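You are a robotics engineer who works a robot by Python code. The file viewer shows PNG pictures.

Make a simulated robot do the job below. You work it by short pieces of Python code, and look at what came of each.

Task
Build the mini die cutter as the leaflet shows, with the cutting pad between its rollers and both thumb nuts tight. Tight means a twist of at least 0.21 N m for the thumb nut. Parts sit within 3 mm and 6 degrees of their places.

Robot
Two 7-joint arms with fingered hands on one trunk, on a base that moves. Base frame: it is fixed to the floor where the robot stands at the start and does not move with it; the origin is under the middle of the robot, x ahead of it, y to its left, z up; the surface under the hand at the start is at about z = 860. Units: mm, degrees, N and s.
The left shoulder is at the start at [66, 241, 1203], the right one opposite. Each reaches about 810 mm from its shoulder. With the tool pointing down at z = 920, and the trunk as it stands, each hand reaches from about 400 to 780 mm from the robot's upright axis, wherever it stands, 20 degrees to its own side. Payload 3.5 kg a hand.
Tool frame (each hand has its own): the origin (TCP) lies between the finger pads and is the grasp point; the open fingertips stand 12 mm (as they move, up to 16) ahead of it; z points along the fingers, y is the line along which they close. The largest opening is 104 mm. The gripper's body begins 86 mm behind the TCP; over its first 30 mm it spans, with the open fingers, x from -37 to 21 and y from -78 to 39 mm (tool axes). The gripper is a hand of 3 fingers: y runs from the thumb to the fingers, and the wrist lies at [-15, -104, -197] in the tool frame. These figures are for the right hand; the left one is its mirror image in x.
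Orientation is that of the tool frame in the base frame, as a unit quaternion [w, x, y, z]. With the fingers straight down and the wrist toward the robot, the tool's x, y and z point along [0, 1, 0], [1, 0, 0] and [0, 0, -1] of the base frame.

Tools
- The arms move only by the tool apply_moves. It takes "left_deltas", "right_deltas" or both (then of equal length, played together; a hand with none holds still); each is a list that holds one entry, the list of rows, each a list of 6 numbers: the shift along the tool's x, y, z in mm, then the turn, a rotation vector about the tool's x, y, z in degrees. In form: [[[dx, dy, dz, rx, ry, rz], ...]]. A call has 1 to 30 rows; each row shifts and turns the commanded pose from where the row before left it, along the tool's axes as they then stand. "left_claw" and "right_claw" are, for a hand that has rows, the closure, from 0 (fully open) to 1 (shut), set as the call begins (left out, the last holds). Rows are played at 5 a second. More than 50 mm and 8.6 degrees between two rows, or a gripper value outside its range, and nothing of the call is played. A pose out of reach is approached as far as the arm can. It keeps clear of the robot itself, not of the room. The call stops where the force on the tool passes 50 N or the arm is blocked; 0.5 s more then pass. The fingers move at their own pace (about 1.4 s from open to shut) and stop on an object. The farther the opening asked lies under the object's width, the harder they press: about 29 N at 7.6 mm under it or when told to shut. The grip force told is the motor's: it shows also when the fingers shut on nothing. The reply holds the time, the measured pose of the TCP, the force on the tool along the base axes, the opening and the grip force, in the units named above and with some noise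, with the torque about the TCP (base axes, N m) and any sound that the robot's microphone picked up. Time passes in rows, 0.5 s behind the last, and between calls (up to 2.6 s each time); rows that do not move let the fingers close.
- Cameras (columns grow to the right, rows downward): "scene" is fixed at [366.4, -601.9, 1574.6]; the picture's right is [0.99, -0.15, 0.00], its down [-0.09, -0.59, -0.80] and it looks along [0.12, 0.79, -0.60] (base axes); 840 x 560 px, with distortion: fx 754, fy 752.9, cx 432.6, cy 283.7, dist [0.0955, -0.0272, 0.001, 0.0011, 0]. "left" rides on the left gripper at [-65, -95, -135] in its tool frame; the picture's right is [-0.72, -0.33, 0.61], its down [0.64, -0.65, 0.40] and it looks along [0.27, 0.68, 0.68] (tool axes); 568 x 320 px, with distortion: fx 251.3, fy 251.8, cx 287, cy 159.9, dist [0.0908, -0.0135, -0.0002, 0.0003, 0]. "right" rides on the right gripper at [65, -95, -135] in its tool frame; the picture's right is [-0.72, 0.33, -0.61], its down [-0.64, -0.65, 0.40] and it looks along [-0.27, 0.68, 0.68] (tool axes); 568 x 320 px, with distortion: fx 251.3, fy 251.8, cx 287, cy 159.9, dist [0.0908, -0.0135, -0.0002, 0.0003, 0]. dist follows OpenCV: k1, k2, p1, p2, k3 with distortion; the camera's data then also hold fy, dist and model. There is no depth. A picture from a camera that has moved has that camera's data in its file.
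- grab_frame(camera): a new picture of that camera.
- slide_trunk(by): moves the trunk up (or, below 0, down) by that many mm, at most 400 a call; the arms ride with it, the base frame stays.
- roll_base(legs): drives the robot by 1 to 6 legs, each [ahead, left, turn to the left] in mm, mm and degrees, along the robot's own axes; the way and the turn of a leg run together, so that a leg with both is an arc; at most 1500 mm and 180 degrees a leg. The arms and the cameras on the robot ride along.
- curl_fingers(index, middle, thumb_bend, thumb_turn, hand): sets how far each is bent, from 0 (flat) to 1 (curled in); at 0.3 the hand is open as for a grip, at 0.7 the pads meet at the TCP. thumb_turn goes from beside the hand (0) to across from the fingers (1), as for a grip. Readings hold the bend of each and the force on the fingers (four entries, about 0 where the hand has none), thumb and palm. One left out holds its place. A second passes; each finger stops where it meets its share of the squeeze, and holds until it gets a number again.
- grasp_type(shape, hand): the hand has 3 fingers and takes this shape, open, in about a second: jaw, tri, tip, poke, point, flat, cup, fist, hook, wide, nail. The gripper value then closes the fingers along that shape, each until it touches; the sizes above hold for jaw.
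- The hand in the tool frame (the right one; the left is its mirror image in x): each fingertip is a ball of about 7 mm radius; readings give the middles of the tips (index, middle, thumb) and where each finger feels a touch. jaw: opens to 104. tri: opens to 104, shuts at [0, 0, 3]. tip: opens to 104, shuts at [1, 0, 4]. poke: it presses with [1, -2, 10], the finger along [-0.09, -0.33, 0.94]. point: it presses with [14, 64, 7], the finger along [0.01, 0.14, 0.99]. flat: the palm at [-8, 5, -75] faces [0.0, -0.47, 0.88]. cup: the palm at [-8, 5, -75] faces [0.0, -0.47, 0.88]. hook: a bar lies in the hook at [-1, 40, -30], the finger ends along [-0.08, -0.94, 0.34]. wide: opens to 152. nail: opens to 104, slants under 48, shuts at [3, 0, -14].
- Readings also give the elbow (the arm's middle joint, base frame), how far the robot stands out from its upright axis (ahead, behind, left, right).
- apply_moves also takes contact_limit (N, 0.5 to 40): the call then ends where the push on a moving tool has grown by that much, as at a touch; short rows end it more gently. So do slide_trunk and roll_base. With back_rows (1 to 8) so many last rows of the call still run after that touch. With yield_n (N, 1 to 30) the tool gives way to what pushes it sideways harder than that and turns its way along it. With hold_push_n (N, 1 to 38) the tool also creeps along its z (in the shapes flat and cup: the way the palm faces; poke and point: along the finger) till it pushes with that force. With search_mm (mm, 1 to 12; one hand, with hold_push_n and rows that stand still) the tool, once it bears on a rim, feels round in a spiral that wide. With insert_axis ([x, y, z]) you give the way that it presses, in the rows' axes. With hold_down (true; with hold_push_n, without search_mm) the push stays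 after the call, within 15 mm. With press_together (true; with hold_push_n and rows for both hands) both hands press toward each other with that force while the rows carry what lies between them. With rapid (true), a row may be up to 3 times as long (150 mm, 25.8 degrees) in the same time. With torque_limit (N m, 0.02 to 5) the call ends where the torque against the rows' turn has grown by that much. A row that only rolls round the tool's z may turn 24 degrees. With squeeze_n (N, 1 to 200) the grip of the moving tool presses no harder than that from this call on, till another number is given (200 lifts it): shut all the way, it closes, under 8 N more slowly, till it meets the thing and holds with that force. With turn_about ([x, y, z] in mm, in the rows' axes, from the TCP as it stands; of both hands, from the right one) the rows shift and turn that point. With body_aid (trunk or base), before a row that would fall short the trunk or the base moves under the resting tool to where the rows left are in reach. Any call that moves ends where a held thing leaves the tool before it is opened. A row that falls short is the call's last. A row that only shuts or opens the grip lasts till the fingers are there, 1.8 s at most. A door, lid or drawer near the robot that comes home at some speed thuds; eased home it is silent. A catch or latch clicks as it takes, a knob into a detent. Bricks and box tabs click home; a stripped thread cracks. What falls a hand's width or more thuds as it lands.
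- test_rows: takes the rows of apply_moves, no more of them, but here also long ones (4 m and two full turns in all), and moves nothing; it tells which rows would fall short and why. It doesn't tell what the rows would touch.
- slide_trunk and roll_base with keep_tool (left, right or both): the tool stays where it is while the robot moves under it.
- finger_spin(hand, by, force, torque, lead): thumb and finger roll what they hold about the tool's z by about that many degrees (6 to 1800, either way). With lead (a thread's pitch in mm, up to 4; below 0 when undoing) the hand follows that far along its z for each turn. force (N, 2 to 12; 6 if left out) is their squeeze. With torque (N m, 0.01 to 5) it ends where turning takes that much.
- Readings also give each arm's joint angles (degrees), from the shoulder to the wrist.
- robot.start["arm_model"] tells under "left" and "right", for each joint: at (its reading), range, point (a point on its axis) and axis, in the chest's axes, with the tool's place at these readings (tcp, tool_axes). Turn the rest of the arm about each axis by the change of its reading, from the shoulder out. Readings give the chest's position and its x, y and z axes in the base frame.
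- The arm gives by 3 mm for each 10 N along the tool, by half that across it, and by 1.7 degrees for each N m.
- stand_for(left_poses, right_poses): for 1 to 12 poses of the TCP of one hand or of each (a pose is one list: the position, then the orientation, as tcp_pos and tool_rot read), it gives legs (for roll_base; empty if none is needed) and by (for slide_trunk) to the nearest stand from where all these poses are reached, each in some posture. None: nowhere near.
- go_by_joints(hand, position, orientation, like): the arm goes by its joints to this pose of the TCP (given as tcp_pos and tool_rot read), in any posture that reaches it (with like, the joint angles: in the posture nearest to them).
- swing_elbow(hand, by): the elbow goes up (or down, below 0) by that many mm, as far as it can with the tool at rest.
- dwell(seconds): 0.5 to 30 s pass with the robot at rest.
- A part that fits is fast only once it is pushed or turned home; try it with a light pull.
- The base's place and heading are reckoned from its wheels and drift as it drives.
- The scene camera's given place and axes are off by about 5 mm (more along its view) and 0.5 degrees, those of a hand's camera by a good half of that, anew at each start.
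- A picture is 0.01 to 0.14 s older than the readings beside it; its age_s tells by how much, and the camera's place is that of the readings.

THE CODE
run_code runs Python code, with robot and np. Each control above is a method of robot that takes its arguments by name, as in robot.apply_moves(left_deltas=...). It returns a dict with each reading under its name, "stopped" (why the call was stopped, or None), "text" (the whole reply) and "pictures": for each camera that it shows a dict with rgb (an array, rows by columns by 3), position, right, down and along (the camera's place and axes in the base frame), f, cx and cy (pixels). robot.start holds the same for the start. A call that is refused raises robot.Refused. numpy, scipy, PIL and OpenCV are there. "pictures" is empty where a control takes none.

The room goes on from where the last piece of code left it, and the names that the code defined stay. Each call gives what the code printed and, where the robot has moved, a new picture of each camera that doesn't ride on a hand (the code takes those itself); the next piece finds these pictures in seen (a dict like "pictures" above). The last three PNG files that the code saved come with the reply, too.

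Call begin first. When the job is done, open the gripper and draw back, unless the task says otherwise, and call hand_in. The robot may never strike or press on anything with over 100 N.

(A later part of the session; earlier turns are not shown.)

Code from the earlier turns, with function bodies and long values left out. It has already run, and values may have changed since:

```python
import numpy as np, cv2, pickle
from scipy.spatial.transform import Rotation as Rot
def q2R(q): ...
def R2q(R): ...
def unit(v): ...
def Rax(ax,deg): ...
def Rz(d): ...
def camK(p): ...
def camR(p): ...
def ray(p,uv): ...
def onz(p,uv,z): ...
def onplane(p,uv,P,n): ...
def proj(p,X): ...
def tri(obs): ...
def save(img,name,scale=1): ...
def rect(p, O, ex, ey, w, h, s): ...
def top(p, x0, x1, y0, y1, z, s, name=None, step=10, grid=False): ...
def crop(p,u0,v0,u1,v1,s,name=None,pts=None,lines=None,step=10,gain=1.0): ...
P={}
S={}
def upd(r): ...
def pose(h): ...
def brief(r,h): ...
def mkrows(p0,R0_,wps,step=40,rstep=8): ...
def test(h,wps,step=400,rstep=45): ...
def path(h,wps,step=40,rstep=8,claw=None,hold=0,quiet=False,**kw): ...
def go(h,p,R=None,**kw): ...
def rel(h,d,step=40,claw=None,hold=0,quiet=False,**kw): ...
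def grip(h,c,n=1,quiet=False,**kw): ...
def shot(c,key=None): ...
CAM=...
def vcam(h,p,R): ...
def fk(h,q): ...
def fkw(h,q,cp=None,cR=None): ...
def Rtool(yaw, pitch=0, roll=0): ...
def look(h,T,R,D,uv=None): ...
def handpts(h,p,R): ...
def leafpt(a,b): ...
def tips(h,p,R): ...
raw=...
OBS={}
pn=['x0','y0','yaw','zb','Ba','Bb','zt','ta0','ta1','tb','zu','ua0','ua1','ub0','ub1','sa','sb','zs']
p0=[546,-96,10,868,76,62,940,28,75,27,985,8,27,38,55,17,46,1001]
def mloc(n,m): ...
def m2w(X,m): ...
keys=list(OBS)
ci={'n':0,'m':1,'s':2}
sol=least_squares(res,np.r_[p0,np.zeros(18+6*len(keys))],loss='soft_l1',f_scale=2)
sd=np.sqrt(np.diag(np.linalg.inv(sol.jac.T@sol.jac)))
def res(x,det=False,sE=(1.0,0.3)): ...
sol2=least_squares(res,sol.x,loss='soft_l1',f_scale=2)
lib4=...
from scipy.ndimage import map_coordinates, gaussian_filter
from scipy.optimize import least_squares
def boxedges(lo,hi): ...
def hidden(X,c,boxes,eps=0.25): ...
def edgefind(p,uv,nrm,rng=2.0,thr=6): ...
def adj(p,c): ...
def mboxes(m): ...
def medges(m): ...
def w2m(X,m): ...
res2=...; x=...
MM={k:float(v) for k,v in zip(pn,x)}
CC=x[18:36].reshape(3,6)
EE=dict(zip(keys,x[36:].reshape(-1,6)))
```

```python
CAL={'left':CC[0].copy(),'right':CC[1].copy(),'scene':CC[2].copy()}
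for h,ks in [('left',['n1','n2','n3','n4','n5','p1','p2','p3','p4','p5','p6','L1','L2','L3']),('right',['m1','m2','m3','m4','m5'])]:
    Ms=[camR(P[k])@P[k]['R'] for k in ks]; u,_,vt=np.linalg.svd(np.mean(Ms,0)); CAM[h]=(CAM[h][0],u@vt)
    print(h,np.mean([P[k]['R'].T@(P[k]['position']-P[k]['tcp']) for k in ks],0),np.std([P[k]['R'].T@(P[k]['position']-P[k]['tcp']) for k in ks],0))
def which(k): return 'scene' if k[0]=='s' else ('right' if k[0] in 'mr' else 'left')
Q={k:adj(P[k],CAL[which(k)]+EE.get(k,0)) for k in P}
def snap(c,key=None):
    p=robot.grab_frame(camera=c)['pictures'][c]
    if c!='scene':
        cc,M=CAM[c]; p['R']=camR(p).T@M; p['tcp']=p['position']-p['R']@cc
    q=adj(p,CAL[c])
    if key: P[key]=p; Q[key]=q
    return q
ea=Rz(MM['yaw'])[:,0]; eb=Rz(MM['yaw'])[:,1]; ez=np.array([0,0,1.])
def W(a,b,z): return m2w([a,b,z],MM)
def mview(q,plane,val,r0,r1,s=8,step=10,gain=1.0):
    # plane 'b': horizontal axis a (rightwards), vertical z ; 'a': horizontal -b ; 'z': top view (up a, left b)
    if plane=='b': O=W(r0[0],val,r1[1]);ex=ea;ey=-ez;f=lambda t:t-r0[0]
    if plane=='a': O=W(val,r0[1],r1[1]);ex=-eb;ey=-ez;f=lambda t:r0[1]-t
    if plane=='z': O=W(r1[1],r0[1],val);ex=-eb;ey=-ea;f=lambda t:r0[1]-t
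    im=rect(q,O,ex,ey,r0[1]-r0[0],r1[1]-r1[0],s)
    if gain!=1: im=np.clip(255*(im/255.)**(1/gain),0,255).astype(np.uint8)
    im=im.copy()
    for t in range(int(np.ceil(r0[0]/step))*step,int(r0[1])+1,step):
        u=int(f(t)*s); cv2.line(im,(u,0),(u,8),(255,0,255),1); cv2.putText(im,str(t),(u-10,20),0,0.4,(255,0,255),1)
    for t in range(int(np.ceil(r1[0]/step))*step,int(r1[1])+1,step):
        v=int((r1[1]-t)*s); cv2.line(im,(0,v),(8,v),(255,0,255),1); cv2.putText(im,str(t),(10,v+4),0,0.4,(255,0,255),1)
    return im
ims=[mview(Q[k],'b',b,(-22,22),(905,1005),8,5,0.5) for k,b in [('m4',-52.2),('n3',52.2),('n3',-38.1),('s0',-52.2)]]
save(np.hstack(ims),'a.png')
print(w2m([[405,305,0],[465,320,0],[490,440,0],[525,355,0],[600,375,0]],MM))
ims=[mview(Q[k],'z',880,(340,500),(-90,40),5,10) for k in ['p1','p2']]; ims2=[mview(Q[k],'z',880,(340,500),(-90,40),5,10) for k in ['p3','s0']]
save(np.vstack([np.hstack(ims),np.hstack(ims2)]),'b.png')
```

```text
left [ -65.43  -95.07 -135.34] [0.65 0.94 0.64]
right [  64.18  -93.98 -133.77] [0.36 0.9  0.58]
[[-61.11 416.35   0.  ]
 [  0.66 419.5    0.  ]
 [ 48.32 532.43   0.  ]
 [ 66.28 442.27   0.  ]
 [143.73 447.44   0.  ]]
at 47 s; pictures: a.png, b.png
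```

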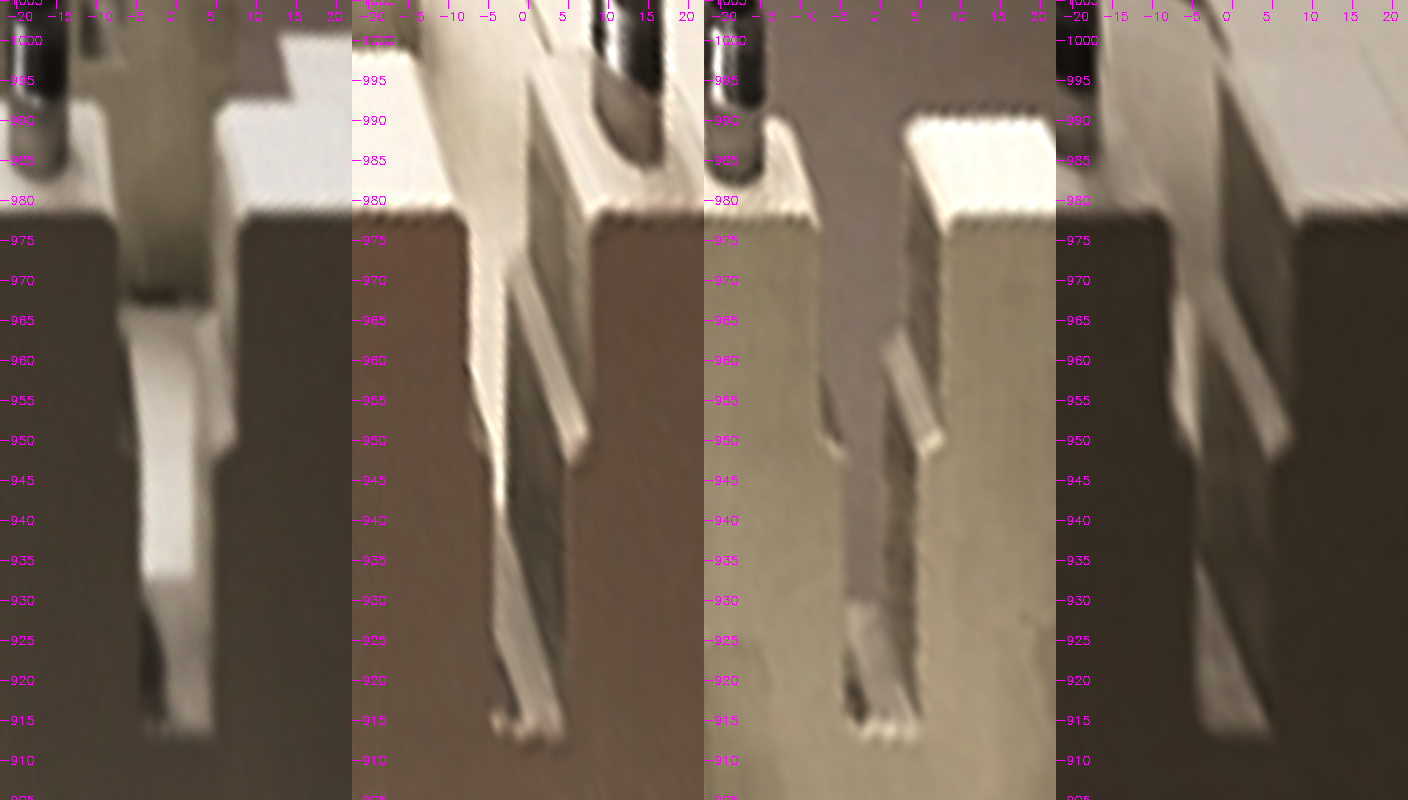

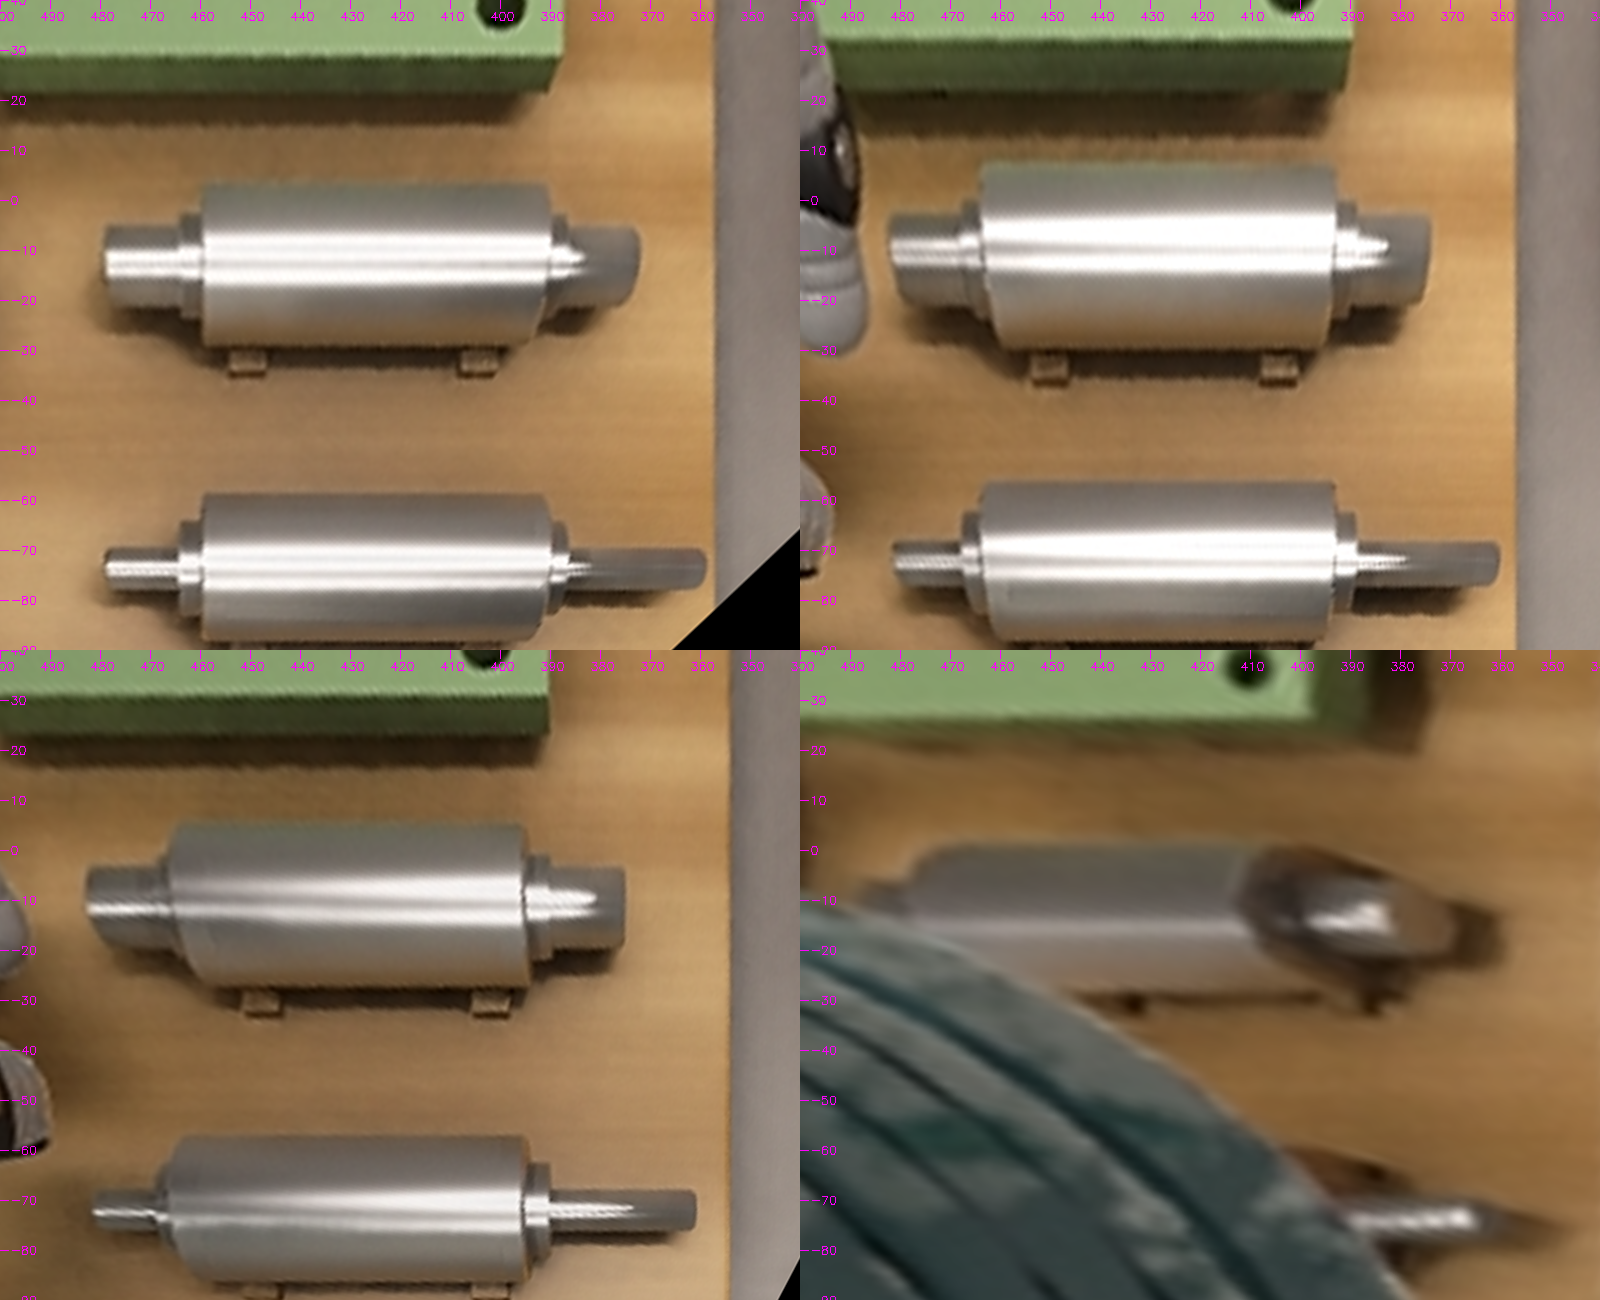

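```python
lib5=r'''
def cylhidden(X,c,cyls,eps=0.15):
    # cylinders along local y: (y0,y1,r[,x,z])
    hid=np.zeros(len(X),bool); D=c-X
    for cy in cyls:
        y0,y1,r=cy[:3]; o=np.array(cy[3:5]) if len(cy)>3 else np.zeros(2)
        r=r-eps; p=X[:,[0,2]]-o; d=D[:,[0,2]]; A=(d*d).sum(1);B=(p*d).sum(1);C=(p*p).sum(1)-r*r; disc=B*B-A*C; sq=np.sqrt(np.maximum(disc,0))
        t1=(-B-sq)/A;t2=(-B+sq)/A; dy=np.where(np.abs(D[:,1])<1e-9,1e-9,D[:,1]); s1=(min(y0,y1)+eps-X[:,1])/dy;s2=(max(y0,y1)-eps-X[:,1])/dy
        tn=np.maximum(t1,np.minimum(s1,s2));tf=np.minimum(t2,np.maximum(s1,s2)); hid|=(disc>0)&(tn<tf)&(tf>0)
    return hid
def cylfeat(cyls,c,ns=10,nc=28):
    X=[];T=[]
    for cy in cyls:
        y0,y1,r=cy[:3]; o=np.array(cy[3:5]) if len(cy)>3 else np.zeros(2)
        ph=np.arctan2(c[2]-o[1],c[0]-o[0]); al=np.arccos(min(1,r/np.hypot(c[0]-o[0],c[2]-o[1])))
        for sg in(-1,1):
            a=ph+sg*al
            for t in np.linspace(0.12,0.88,ns): X.append([o[0]+r*np.cos(a),y0+(y1-y0)*t,o[1]+r*np.sin(a)]);T.append([0,1,0])
        for y in(y0,y1):
            for a in ph+np.linspace(-np.pi,np.pi,nc,endpoint=False): X.append([o[0]+r*np.cos(a),y,o[1]+r*np.sin(a)]);T.append([-np.sin(a),0,np.cos(a)])
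    return np.array(X,float),np.array(T,float)
def segfeat(E,n=8):
    X=[];T=[]
    for A,B in E:
        A=np.array(A,float);B=np.array(B,float)
        for t in np.linspace(0.12,0.88,n): X.append(A+(B-A)*t);T.append(unit(B-A))
    return np.array(X),np.array(T)
def ppose(m): return np.array([m['x'],m['y'],m['z']]), Rz(m['yaw'])@Rax([1,0,0],m.get('rx',0))@Rax([0,1,0],m.get('ry',0))
def fit(model,m0,free,cams,rngs=(3,2,1.5,1.5),masks=None,prior=None,shift=0.0,thr=6,show=None,sc=4,quiet=False):
    # model(m,c)->X,T,vis (local) ; cams: list of corrected pictures ; shift: sd of a free shift of each camera
    m=dict(m0); x=np.r_[[m[k] for k in free],np.zeros(3*len(cams) if shift else 0)]; nf=len(free)
    def cam(i,x):
        if not shift: return cams[i]
        q=dict(cams[i]); q['position']=q['position']+x[nf+3*i:nf+3*i+3]; return q
    def pr(q,m):
        o,R=ppose(m); X,T,vis=model(m,R.T@(q['position']-o)); return X@R.T+o,T@R.T,vis
    for rng in rngs:
        m.update(zip(free,x)); DAT=[]
        for i in range(len(cams)):
            q=cam(i,x); X,T,vis=pr(q,m); uv=proj(q,X); d=proj(q,X+T*0.5)-uv; l=np.linalg.norm(d,axis=1)+1e-9; d/=l[:,None]; nr=np.stack([-d[:,1],d[:,0]],1)
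            e,ok,g=edgefind(q,uv,nr,rng,thr); ok&=vis&(l>0.1)
            if masks is not None and masks[i] is not None: ok&=masks[i](uv,X)
            DAT.append((ok,e[ok],nr[ok]))
        def res(x,det=False):
            mm=dict(m); mm.update(zip(free,x)); out=[]
            for i in range(len(cams)):
                q=cam(i,x); ok,e,nr=DAT[i]; r=((proj(q,pr(q,mm)[0][ok])-e)*nr).sum(1) if ok.any() else np.zeros(0); out.append(r/0.4)
                if det and len(r): print('  cam',i,len(r),'med',np.median(np.abs(r)).round(2),x[nf+3*i:nf+3*i+3])
            out.append([(mm[k]-m0[k])/(prior or {}).get(k,10) for k in free])
            if shift: out.append(x[nf:]/shift*2)
            return np.concatenate(out)
        s=least_squares(res,x,loss='soft_l1',f_scale=1,max_nfev=12); x=s.x
    m.update(zip(free,[float(a) for a in x[:nf]])); sd=np.sqrt(np.diag(np.linalg.pinv(s.jac.T@s.jac)))
    if not quiet:
        res(x,True); print({k:(round(m[k],2),round(float(a),2)) for k,a in zip(free,sd)})
    if show:
        ims=[]
        for i in range(len(cams)):
            q=cam(i,x); X,T,vis=pr(q,m); uv=proj(q,X[vis]); H_,W_=q['rgb'].shape[:2]
            lo=np.clip(uv.min(0)-8,0,[W_-20,H_-20]).astype(int);hi=np.clip(uv.max(0)+8,lo+20,[W_,H_]); s_=min(640/(hi[0]-lo[0]),520/(hi[1]-lo[1]))
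            im=crop(q,lo[0],lo[1],hi[0],hi[1],s_,step=20)
            for a in uv: cv2.circle(im,tuple(np.round((a-lo)*s_).astype(int).tolist()),1,(255,0,255),-1)
            c=np.zeros((520,640,3),np.uint8);c[:im.shape[0],:im.shape[1]]=im[:520,:640];ims.append(c)
        if len(ims)%2 and len(ims)>1: ims.append(ims[0]*0)
        save(np.vstack([np.hstack(ims[i:i+2]) for i in range(0,len(ims),2)]),show)
    return m
def rcyls(m): return [(-m['hb'],m['hb'],m['rb']),(m['hb'],m['hc'],m['rc']),(-m['hc'],-m['hb'],m['rc']),(m['hc'],m['hl'],m['rj']),(-m['hr'],-m['hc'],m['rj'])]
def roller(m,c):
    C=rcyls(m); X,T=cylfeat(C,c); return X,T,~cylhidden(X,c,C)
'''
open('lib5.py','w').write(lib5); exec(lib5)
o=W(-74,427.5,883)
LR=fit(roller,dict(x=o[0],y=o[1],z=883,yaw=11.1,hb=34,rb=14,hc=37.7,rc=9,hl=53,hr=66,rj=4),['x','y','z','yaw','hb','rb','hc','rc','hl','hr','rj'],[Q[k] for k in['p1','p2','p3','s0']],shift=0.7,show='a.png')
o=W(-15,427.5,883)
UR=fit(roller,dict(x=o[0],y=o[1],z=883,yaw=11.1,hb=34,rb=14,hc=37.7,rc=9,hl=53,hr=53,rj=7),['x','y','z','yaw','hb','rb','hc','rc','hl','hr','rj'],[Q[k] for k in['p1','p2','p3','p5']],shift=0.7,show='b.png')
```

```text
cam 0 183 med 0.13 [0.25 2.65 1.69]
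  cam 1 178 med 0.13 [-0.49  0.1  -0.4 ]
  cam 2 188 med 0.23 [-0.2  -0.68  0.46]
  cam 3 138 med 0.73 [ 0.36 -0.15 -8.35]
{'x': (393.39, 0.39), 'y': (314.79, 0.4), 'z': (874.7, 1.15), 'yaw': (11.06, 0.03), 'hb': (33.83, 0.18), 'rb': (14.48, 0.08), 'hc': (38.63, 0.21), 'rc': (9.33, 0.06), 'hl': (53.53, 0.29), 'hr': (68.11, 0.36), 'rj': (4.05, 0.03)}
  cam 0 189 med 0.17 [0.36 0.9  0.35]
  cam 1 164 med 0.14 [ 0.24 -0.38 -0.44]
  cam 2 193 med 0.16 [-1.05 -0.07 -0.09]
  cam 3 144 med 0.22 [-0.13 -0.    0.13]
{'x': (449.91, 0.32), 'y': (324.97, 0.27), 'z': (881.0, 0.4), 'yaw': (11.03, 0.04), 'hb': (32.7, 0.08), 'rb': (13.95, 0.05), 'hc': (37.35, 0.08), 'rc': (8.91, 0.04), 'hl': (51.61, 0.12), 'hr': (51.9, 0.11), 'rj': (6.94, 0.03)}
at 47 s; pictures: a.png, b.png
```

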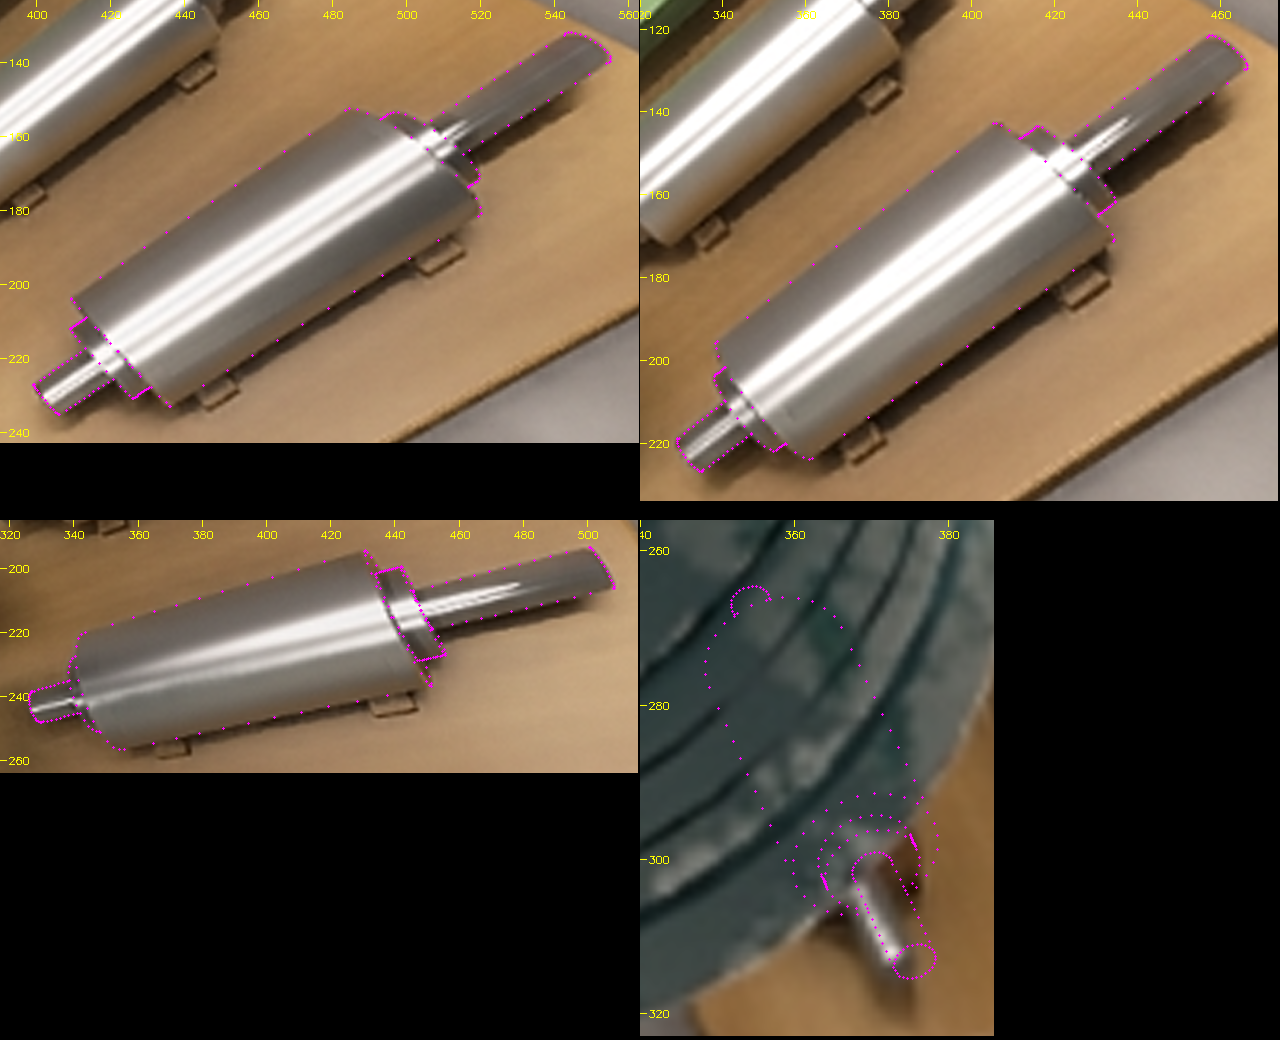

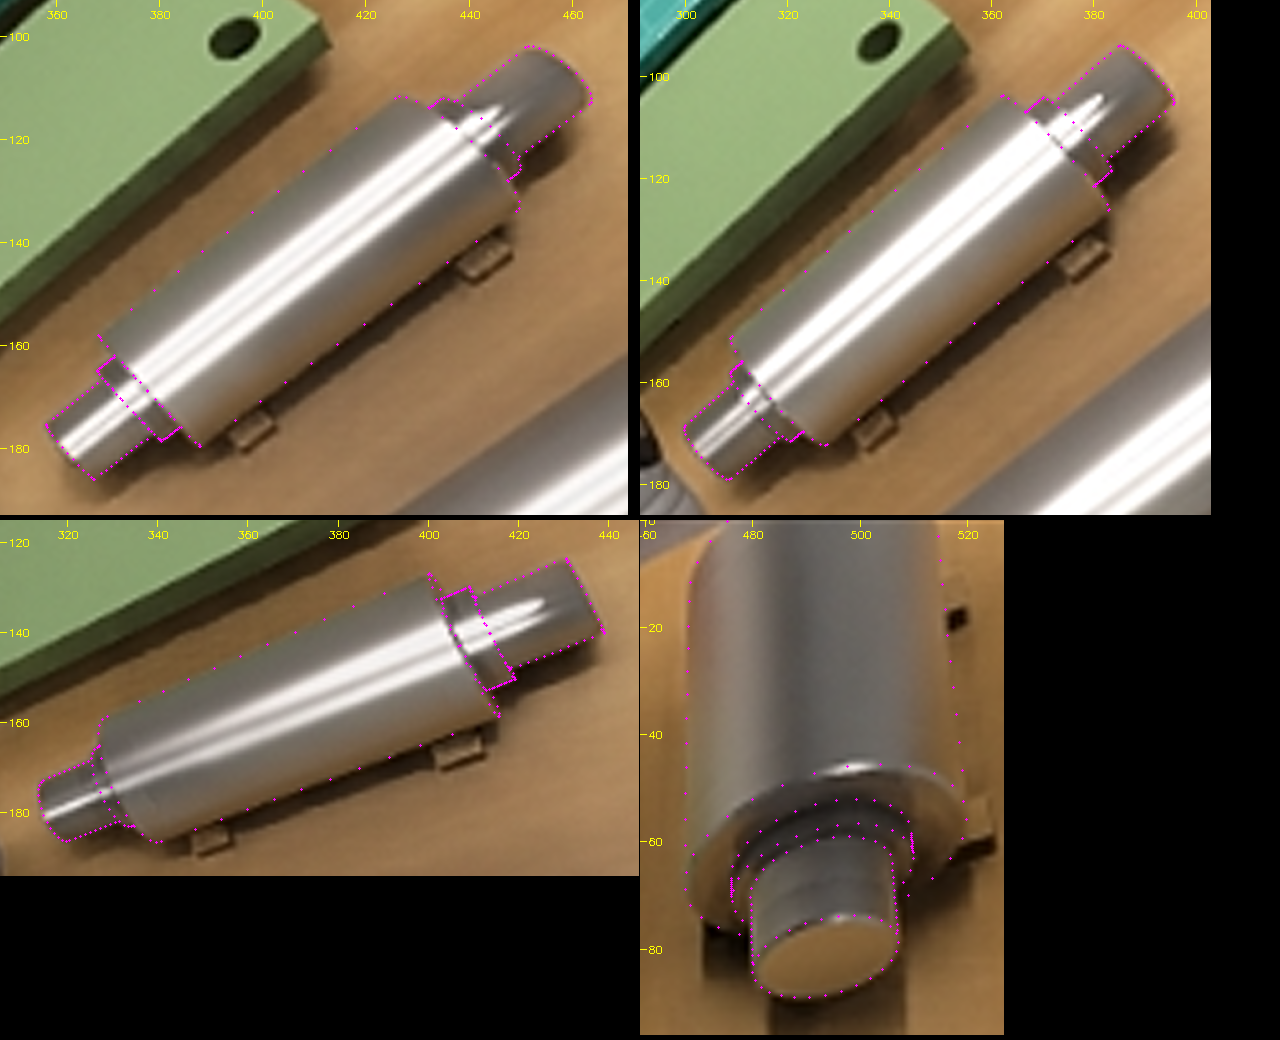

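```python
UR.update(hb=32.8,rb=14,hc=37.4,rc=9,hl=51.8,hr=51.8,rj=7)
o=W(-74,427.5,881)
LR=fit(roller,dict(x=o[0],y=o[1],z=881,yaw=11.1,hb=33,rb=14,hc=37.4,rc=9,hl=52,hr=66,rj=4),['x','y','yaw','hb','rb','hc','rc','hl','hr','rj'],[Q[k] for k in['p1','p2','p3']],shift=0.7)
print(S['left_joint angles'])
Y=MM['yaw']
for pit in (0,15):
    R=Rtool(Y,pit)
    test('left',[((500,150,1080),R),((395,315,1000),R),((395,315,881),R),((395,315,1040),R),(W(0,0,1040),R),(W(0,0,917),R)])
R=Rtool(Y-90)
test('left',[(W(-50,0,1040),R),(W(-50,0,936),R)])
```

```text
cam 0 185 med 0.14 [0.32 0.92 0.1 ]
  cam 1 178 med 0.11 [ 0.11 -0.28 -0.46]
  cam 2 190 med 0.22 [-1.29 -0.11  0.15]
{'x': (390.75, 0.33), 'y': (313.46, 0.3), 'yaw': (11.07, 0.03), 'hb': (32.69, 0.06), 'rb': (13.98, 0.04), 'hc': (37.37, 0.06), 'rc': (8.98, 0.04), 'hl': (51.73, 0.11), 'hr': (65.89, 0.1), 'rj': (3.93, 0.03)}
[107.4, 6.7, -90.9, 75.7, 76.1, -83.5, 70.1]
every row is in reach
left fingertips at the last pose, as now bent (base frame): [[554.0, -95.0, 911.0], [551.0, -79.0, 912.0], [529.0, -94.0, 913.0]]
left hand would fall short: row 2, 3, 4, 5 (row 2: joint 4 at its end (1 is at the shoulder); short by 114.0 mm and 0.0 degrees; another posture of the arm reaches the last pose; with body_aid the robot looks for a place from which the rows are in reach)
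left fingertips at the last pose, as now bent (base frame): [[555.0, -95.0, 915.0], [552.0, -78.0, 915.0], [530.0, -94.0, 909.0]]
every row is in reach
left fingertips at the last pose, as now bent (base frame): [[489.0, -114.0, 931.0], [505.0, -111.0, 931.0], [490.0, -89.0, 932.0]]
at 47 s; pictures: scene
```

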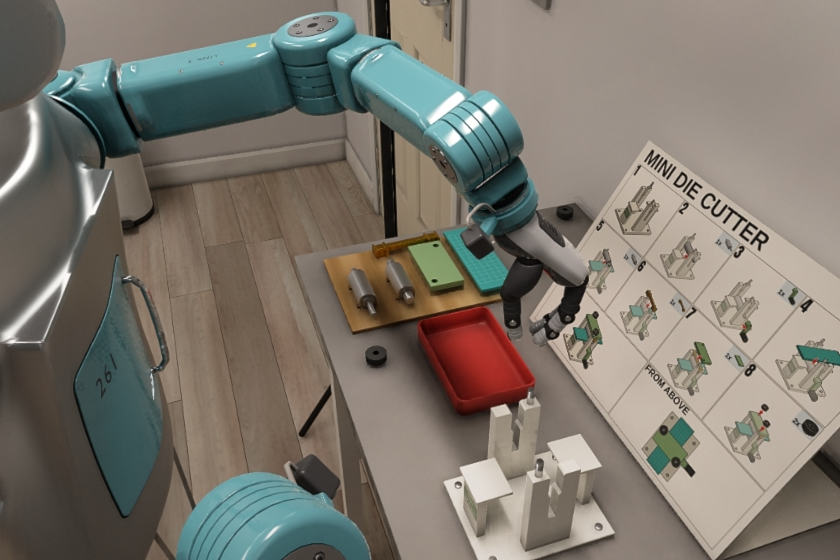

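```python
R=Rtool(Y)
go('left',W(0,0,1050),R,claw=1-28/104,hold=3)
print(S['left_fingertips'],S['left_joint angles'])
Ro=Rtool(70,40)
po=look('right',W(0,0,1040),Ro,330,(130,150)); c=vcam('right',po,Ro); print(po,w2m(po,MM),w2m(c['position'],MM),handpts('right',po,Ro)[:,2].min())
test('right',[((500,-400,1100),Rtool(30,20)),(po,Ro)])
q=snap('scene'); 
save(mview(q,'b',0,(-120,120),(1020,1200),5,10,1.4),'a.png')
```

```text
left t 48.9 stop: None pos [ 543.3  -91.  1048.8] y [0.982, 0.187, -0.0] z [-0.002, 0.01, -1.0] F [-0.7, -0.2, 0.4] T [0.02, 0.02, 0.02] open 27.6 gf 0.1
   > left joints allow a turn about the tool's z of: [120.0, -30.0]
[[-6.6, 21.5, 4.1], [10.9, 21.6, 3.8], [0.5, -22.3, 3.1]] [106.4, -8.1, -93.5, 71.0, 63.0, -88.8, 90.3]
[ 609.65 -262.66 1128.44] [  30.24 -180.12 1128.44] [-107.86 -283.12 1170.79] 1076.307774261304
every row is in reach
right fingertips at the last pose, as now bent (base frame): [[619.0, -219.0, 1162.0], [636.0, -223.0, 1162.0], [594.0, -306.0, 1088.0]]
at 49 s; pictures: scene, a.png
```

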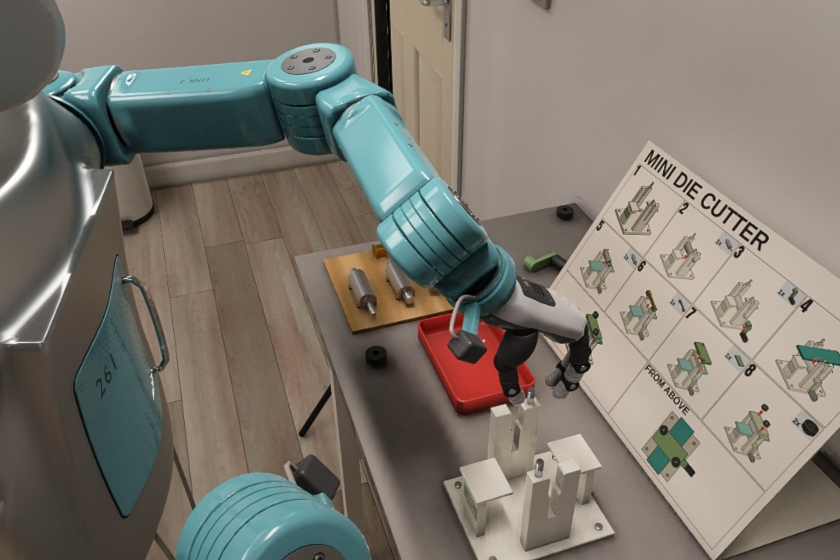

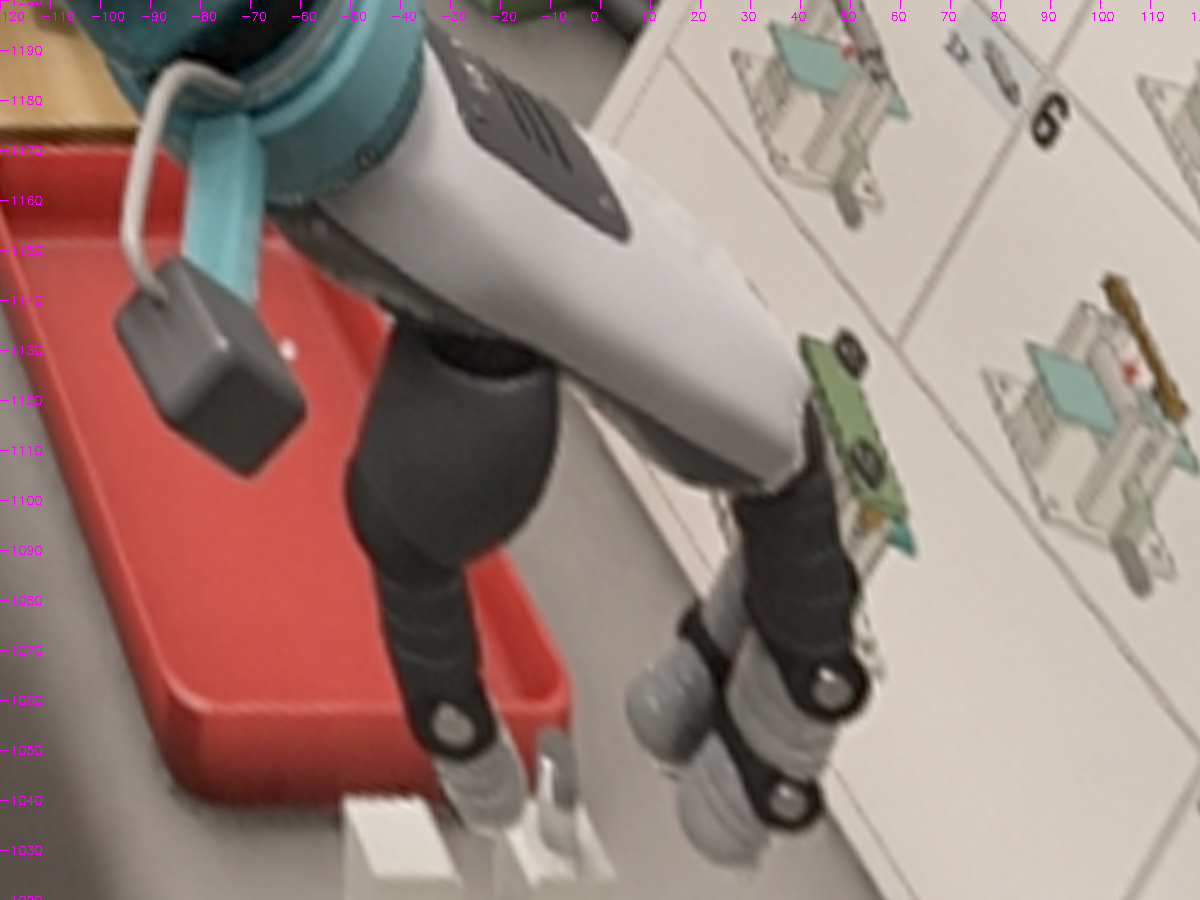

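```python
Ro=Rtool(75,55)
po=look('right',W(0,0,1030),Ro,320,(130,150)); c=vcam('right',po,Ro); print(po,w2m(po,MM),w2m(c['position'],MM),handpts('right',po,Ro)[:,2].min())
r=test('right',[((500,-400,1100),Rtool(30,25)),(po,Ro)])
if 'every row' in r['text']:
    path('right',[((500,-400,1100),Rtool(30,25)),(po,Ro)],claw=0.9,hold=2); print(S['right_joint angles'],S['right_elbow'])
    ims=[]
    for sh in ['jaw','tip','tri']:
        if sh!='jaw': upd(robot.grasp_type(shape=sh,hand='left'))
        grip('left',1-28/104,n=8,quiet=True); print(sh,S['left_opening'],S['left_fingertips'])
        q=snap('right'); ims.append(mview(q,'b',0,(-60,70),(1020,1150),4,10,1.4))
    upd(robot.grasp_type(shape='jaw',hand='left'))
    save(np.hstack(ims),'a.png'); save(q['rgb'],'b.png',2)
```

```text
[ 620.54 -264.11 1078.07] [  40.65 -183.64 1078.07] [ -90.38 -303.24 1077.69] 1016.062241149659
every row is in reach
right fingertips at the last pose, as now bent (base frame): [[624.0, -230.0, 1122.0], [640.0, -233.0, 1122.0], [611.0, -297.0, 1027.0]]
right t 52.2 stop: None pos [ 619.3 -265.5 1076.3] y [0.153, 0.553, 0.819] z [0.209, 0.792, -0.574] F [0.4, 0.9, 0.0] T [0.01, -0.03, -0.02] open 9.4 gf 0.2
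   > right joints allow a turn about the tool's z of: [70.0, 0.0]
[77.9, 38.4, -59.4, 31.4, 159.1, -85.5, -93.6] [308.9, -409.8, 1135.4]
jaw 27.6 [[-6.6, 21.5, 4.1], [10.9, 21.6, 3.8], [0.5, -22.3, 3.1]]
tip 27.9 [[-1.7, 21.1, 4.2], [8.3, -4.3, -46.8], [0.2, -21.5, 3.1]]
tri 27.6 [[-9.3, 21.0, 3.8], [9.4, 20.6, 4.1], [0.9, -22.1, 3.2]]
at 63 s; pictures: scene, a.png, b.png
```

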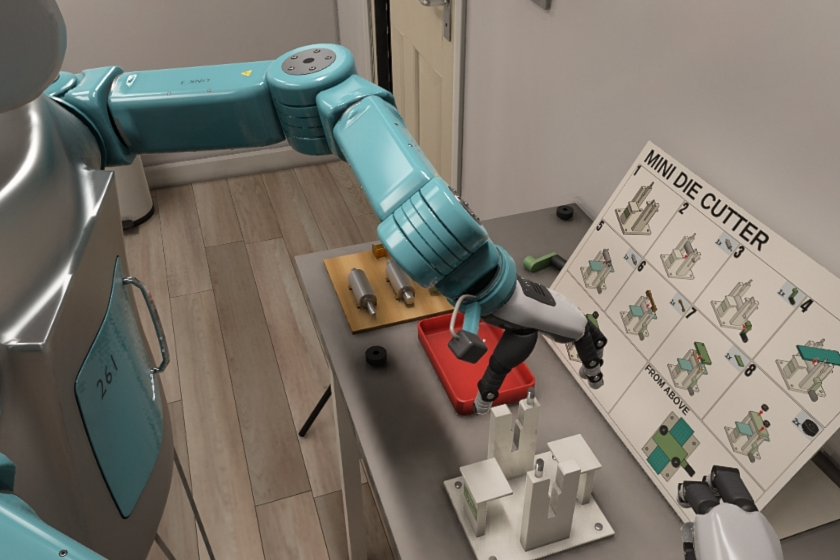

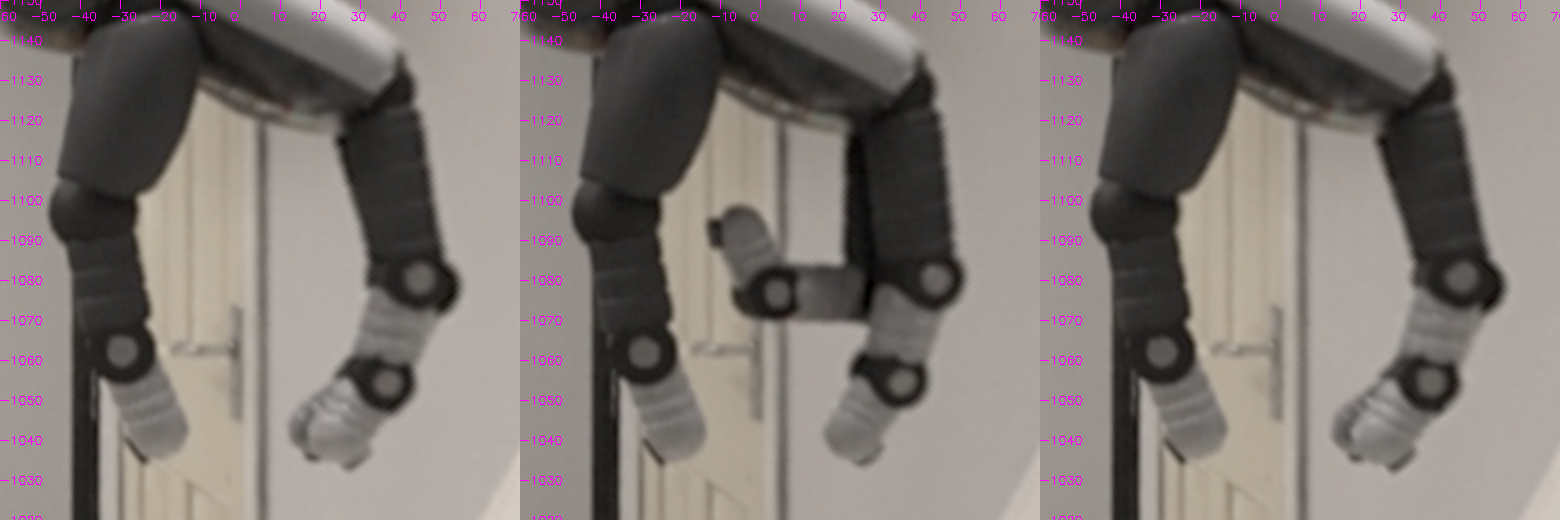

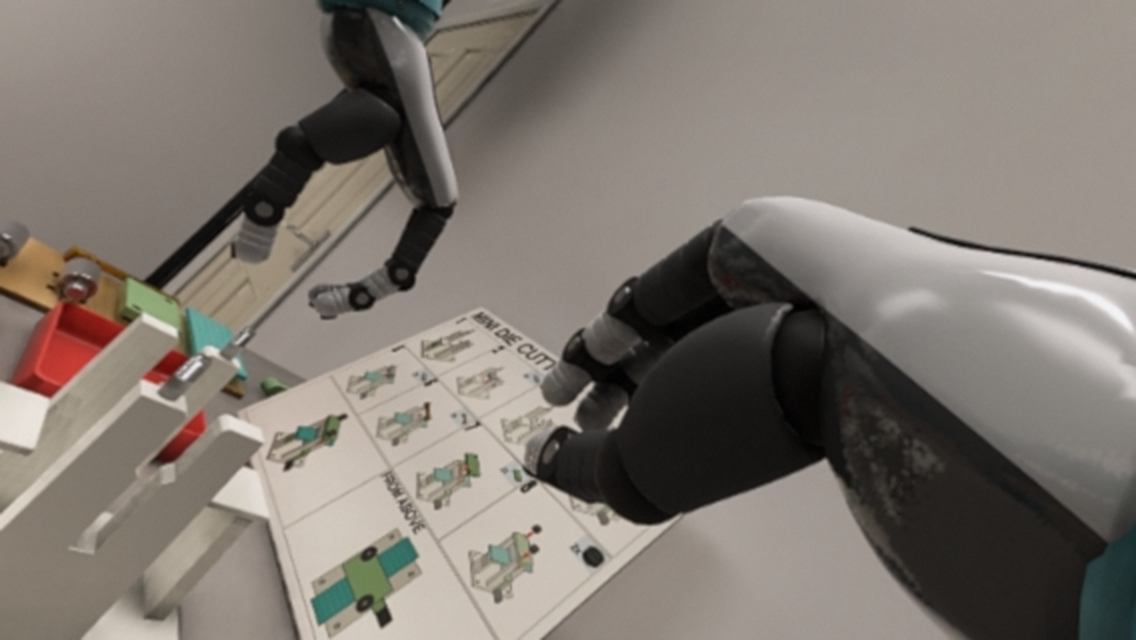

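```python
lib6=r'''
def mach_samples():
    m=MM; E=list(medges(m))
    for s in(-1,1):
        for t in(-1,1):
            for b in(m['ub0'],m['ub1']): E.append(np.array([[t*4.5,s*b,915],[t*4.5,s*b,946]]))
    X=[];T=[]
    for A,B in E:
        L=np.linalg.norm(A-B); n=max(3,int(L/(2.5 if L<30 else 5)))
        for t in np.linspace(2.5/L,1-2.5/L,n): X.append(A+(B-A)*t);T.append((B-A)/L)
    B=mboxes(m)
    B=[b for b in B if not(abs(b[1][2]-(m['zu']-25))<1e-6 or abs(b[0][2]-(m['zu']-40))<1e-6)]
    for s in(-1,1):
        B.append((np.array([-m['ua1'],s*m['ub0'],m['zb']]),np.array([m['ua1'],s*m['ub1'],913])))
        for t in(-1,1):
            B.append((np.array([t*4.5,s*m['ub0'],900]),np.array([t*m['ua1'],s*m['ub1'],948])))
            B.append((np.array([t*m['ua0'],s*m['ub0'],900]),np.array([t*m['ua1'],s*m['ub1'],m['zu']])))
    return np.array(X),np.array(T),B
MX,MT,MB=mach_samples()
EXTRA_B=[];EXTRA_C=[]
def handmask(h):
    # coarse: picture columns taken by the own hand
    return (lambda uv,X: (uv[:,0]>322)|((uv[:,1]<140)&(uv[:,0]>300))|(uv[:,1]<90)) if h=='left' else (lambda uv,X: (uv[:,0]<255)|(uv[:,1]<90))
def reg(q,mask=None,rngs=(4,2.5,1.5,1.5),sp=1.5,sr=0.25,show=None,quiet=False):
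    x=np.zeros(6); X=m2w(MX,MM); X2=m2w(MX+MT*0.5,MM); c=w2m(q['position'],MM)
    vis=~hidden(MX,c,MB+EXTRA_B)
    if EXTRA_C: vis&=~cylhidden(MX,c,EXTRA_C)
    for rng in rngs:
        qq=adj(q,x); uv=proj(qq,X); d=proj(qq,X2)-uv; l=np.linalg.norm(d,axis=1)+1e-9; d/=l[:,None]; nr=np.stack([-d[:,1],d[:,0]],1)
        e,ok,g=edgefind(qq,uv,nr,rng); ok&=vis&(l>0.15)
        if mask is not None: ok&=mask(uv,X)
        f=lambda x: np.r_[((proj(adj(q,x),X[ok])-e[ok])*nr[ok]).sum(1)/0.4,x/np.array([sp]*3+[sr]*3)*2]
        s=least_squares(f,x,loss='cauchy' if rng<2 else 'soft_l1',f_scale=1); x=s.x
    qq=adj(q,x); C=W(0,0,965); dv=camR(qq).T@(camR(q)@(C-q['position']))+qq['position']-C
    if not quiet: print('reg n',ok.sum(),'med',(np.median(np.abs(f(x)[:-6]))*0.4).round(2),x,'shift at machine (a,b,z)',dv@Rz(MM['yaw']))
    if show:
        im=cv2.resize(q['rgb'],None,fx=2.4,fy=2.4,interpolation=cv2.INTER_CUBIC)
        for a in proj(qq,X[ok]): cv2.circle(im,tuple(np.round((a+.5)*2.4-.5).astype(int).tolist()),1,(255,0,255),-1)
        save(im,show)
    return qq
'''
open('lib6.py','w').write(lib6); exec(lib6)
grip('left',1-28/104,n=8)
qr=snap('right'); qr2=reg(qr,handmask('right'),show='a.png')
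ql=snap('left'); ql2=reg(ql,handmask('left'),show='b.png')
print(w2m(ql['tcp'],MM),w2m(S['left_tcp_pos'],MM))
p,R=pose('left'); tipsW=p+np.array(S['left_fingertips'])@R.T
uv=proj(qr2,tipsW).mean(0); crop(qr2,uv[0]-50,uv[1]-50,uv[0]+50,uv[1]+35,9,'c.png',pts=tipsW)
```

```text
left t 66.1 stop: None pos [ 544.4  -91.8 1048.4] y [0.982, 0.187, -0.0] z [-0.002, 0.01, -1.0] F [-0.5, 0.5, -0.3] T [-0.02, -0.04, -0.02] open 26.3 gf 0.1
   > left joints allow a turn about the tool's z of: [120.0, -30.0]
reg n 220 med 0.25 [-1.6  -2.36  0.92 -0.03  0.1   0.01] shift at machine (a,b,z) [-2.    2.46  0.72]
reg n 300 med 0.18 [-0.02 -0.42 -0.69  0.03 -0.07  0.02] shift at machine (a,b,z) [-0.42 -0.62  0.49]
[  -1.      0.3  1048.14] [  -0.84    0.12 1048.4 ]
at 66 s; pictures: scene, a.png, b.png, c.png
```

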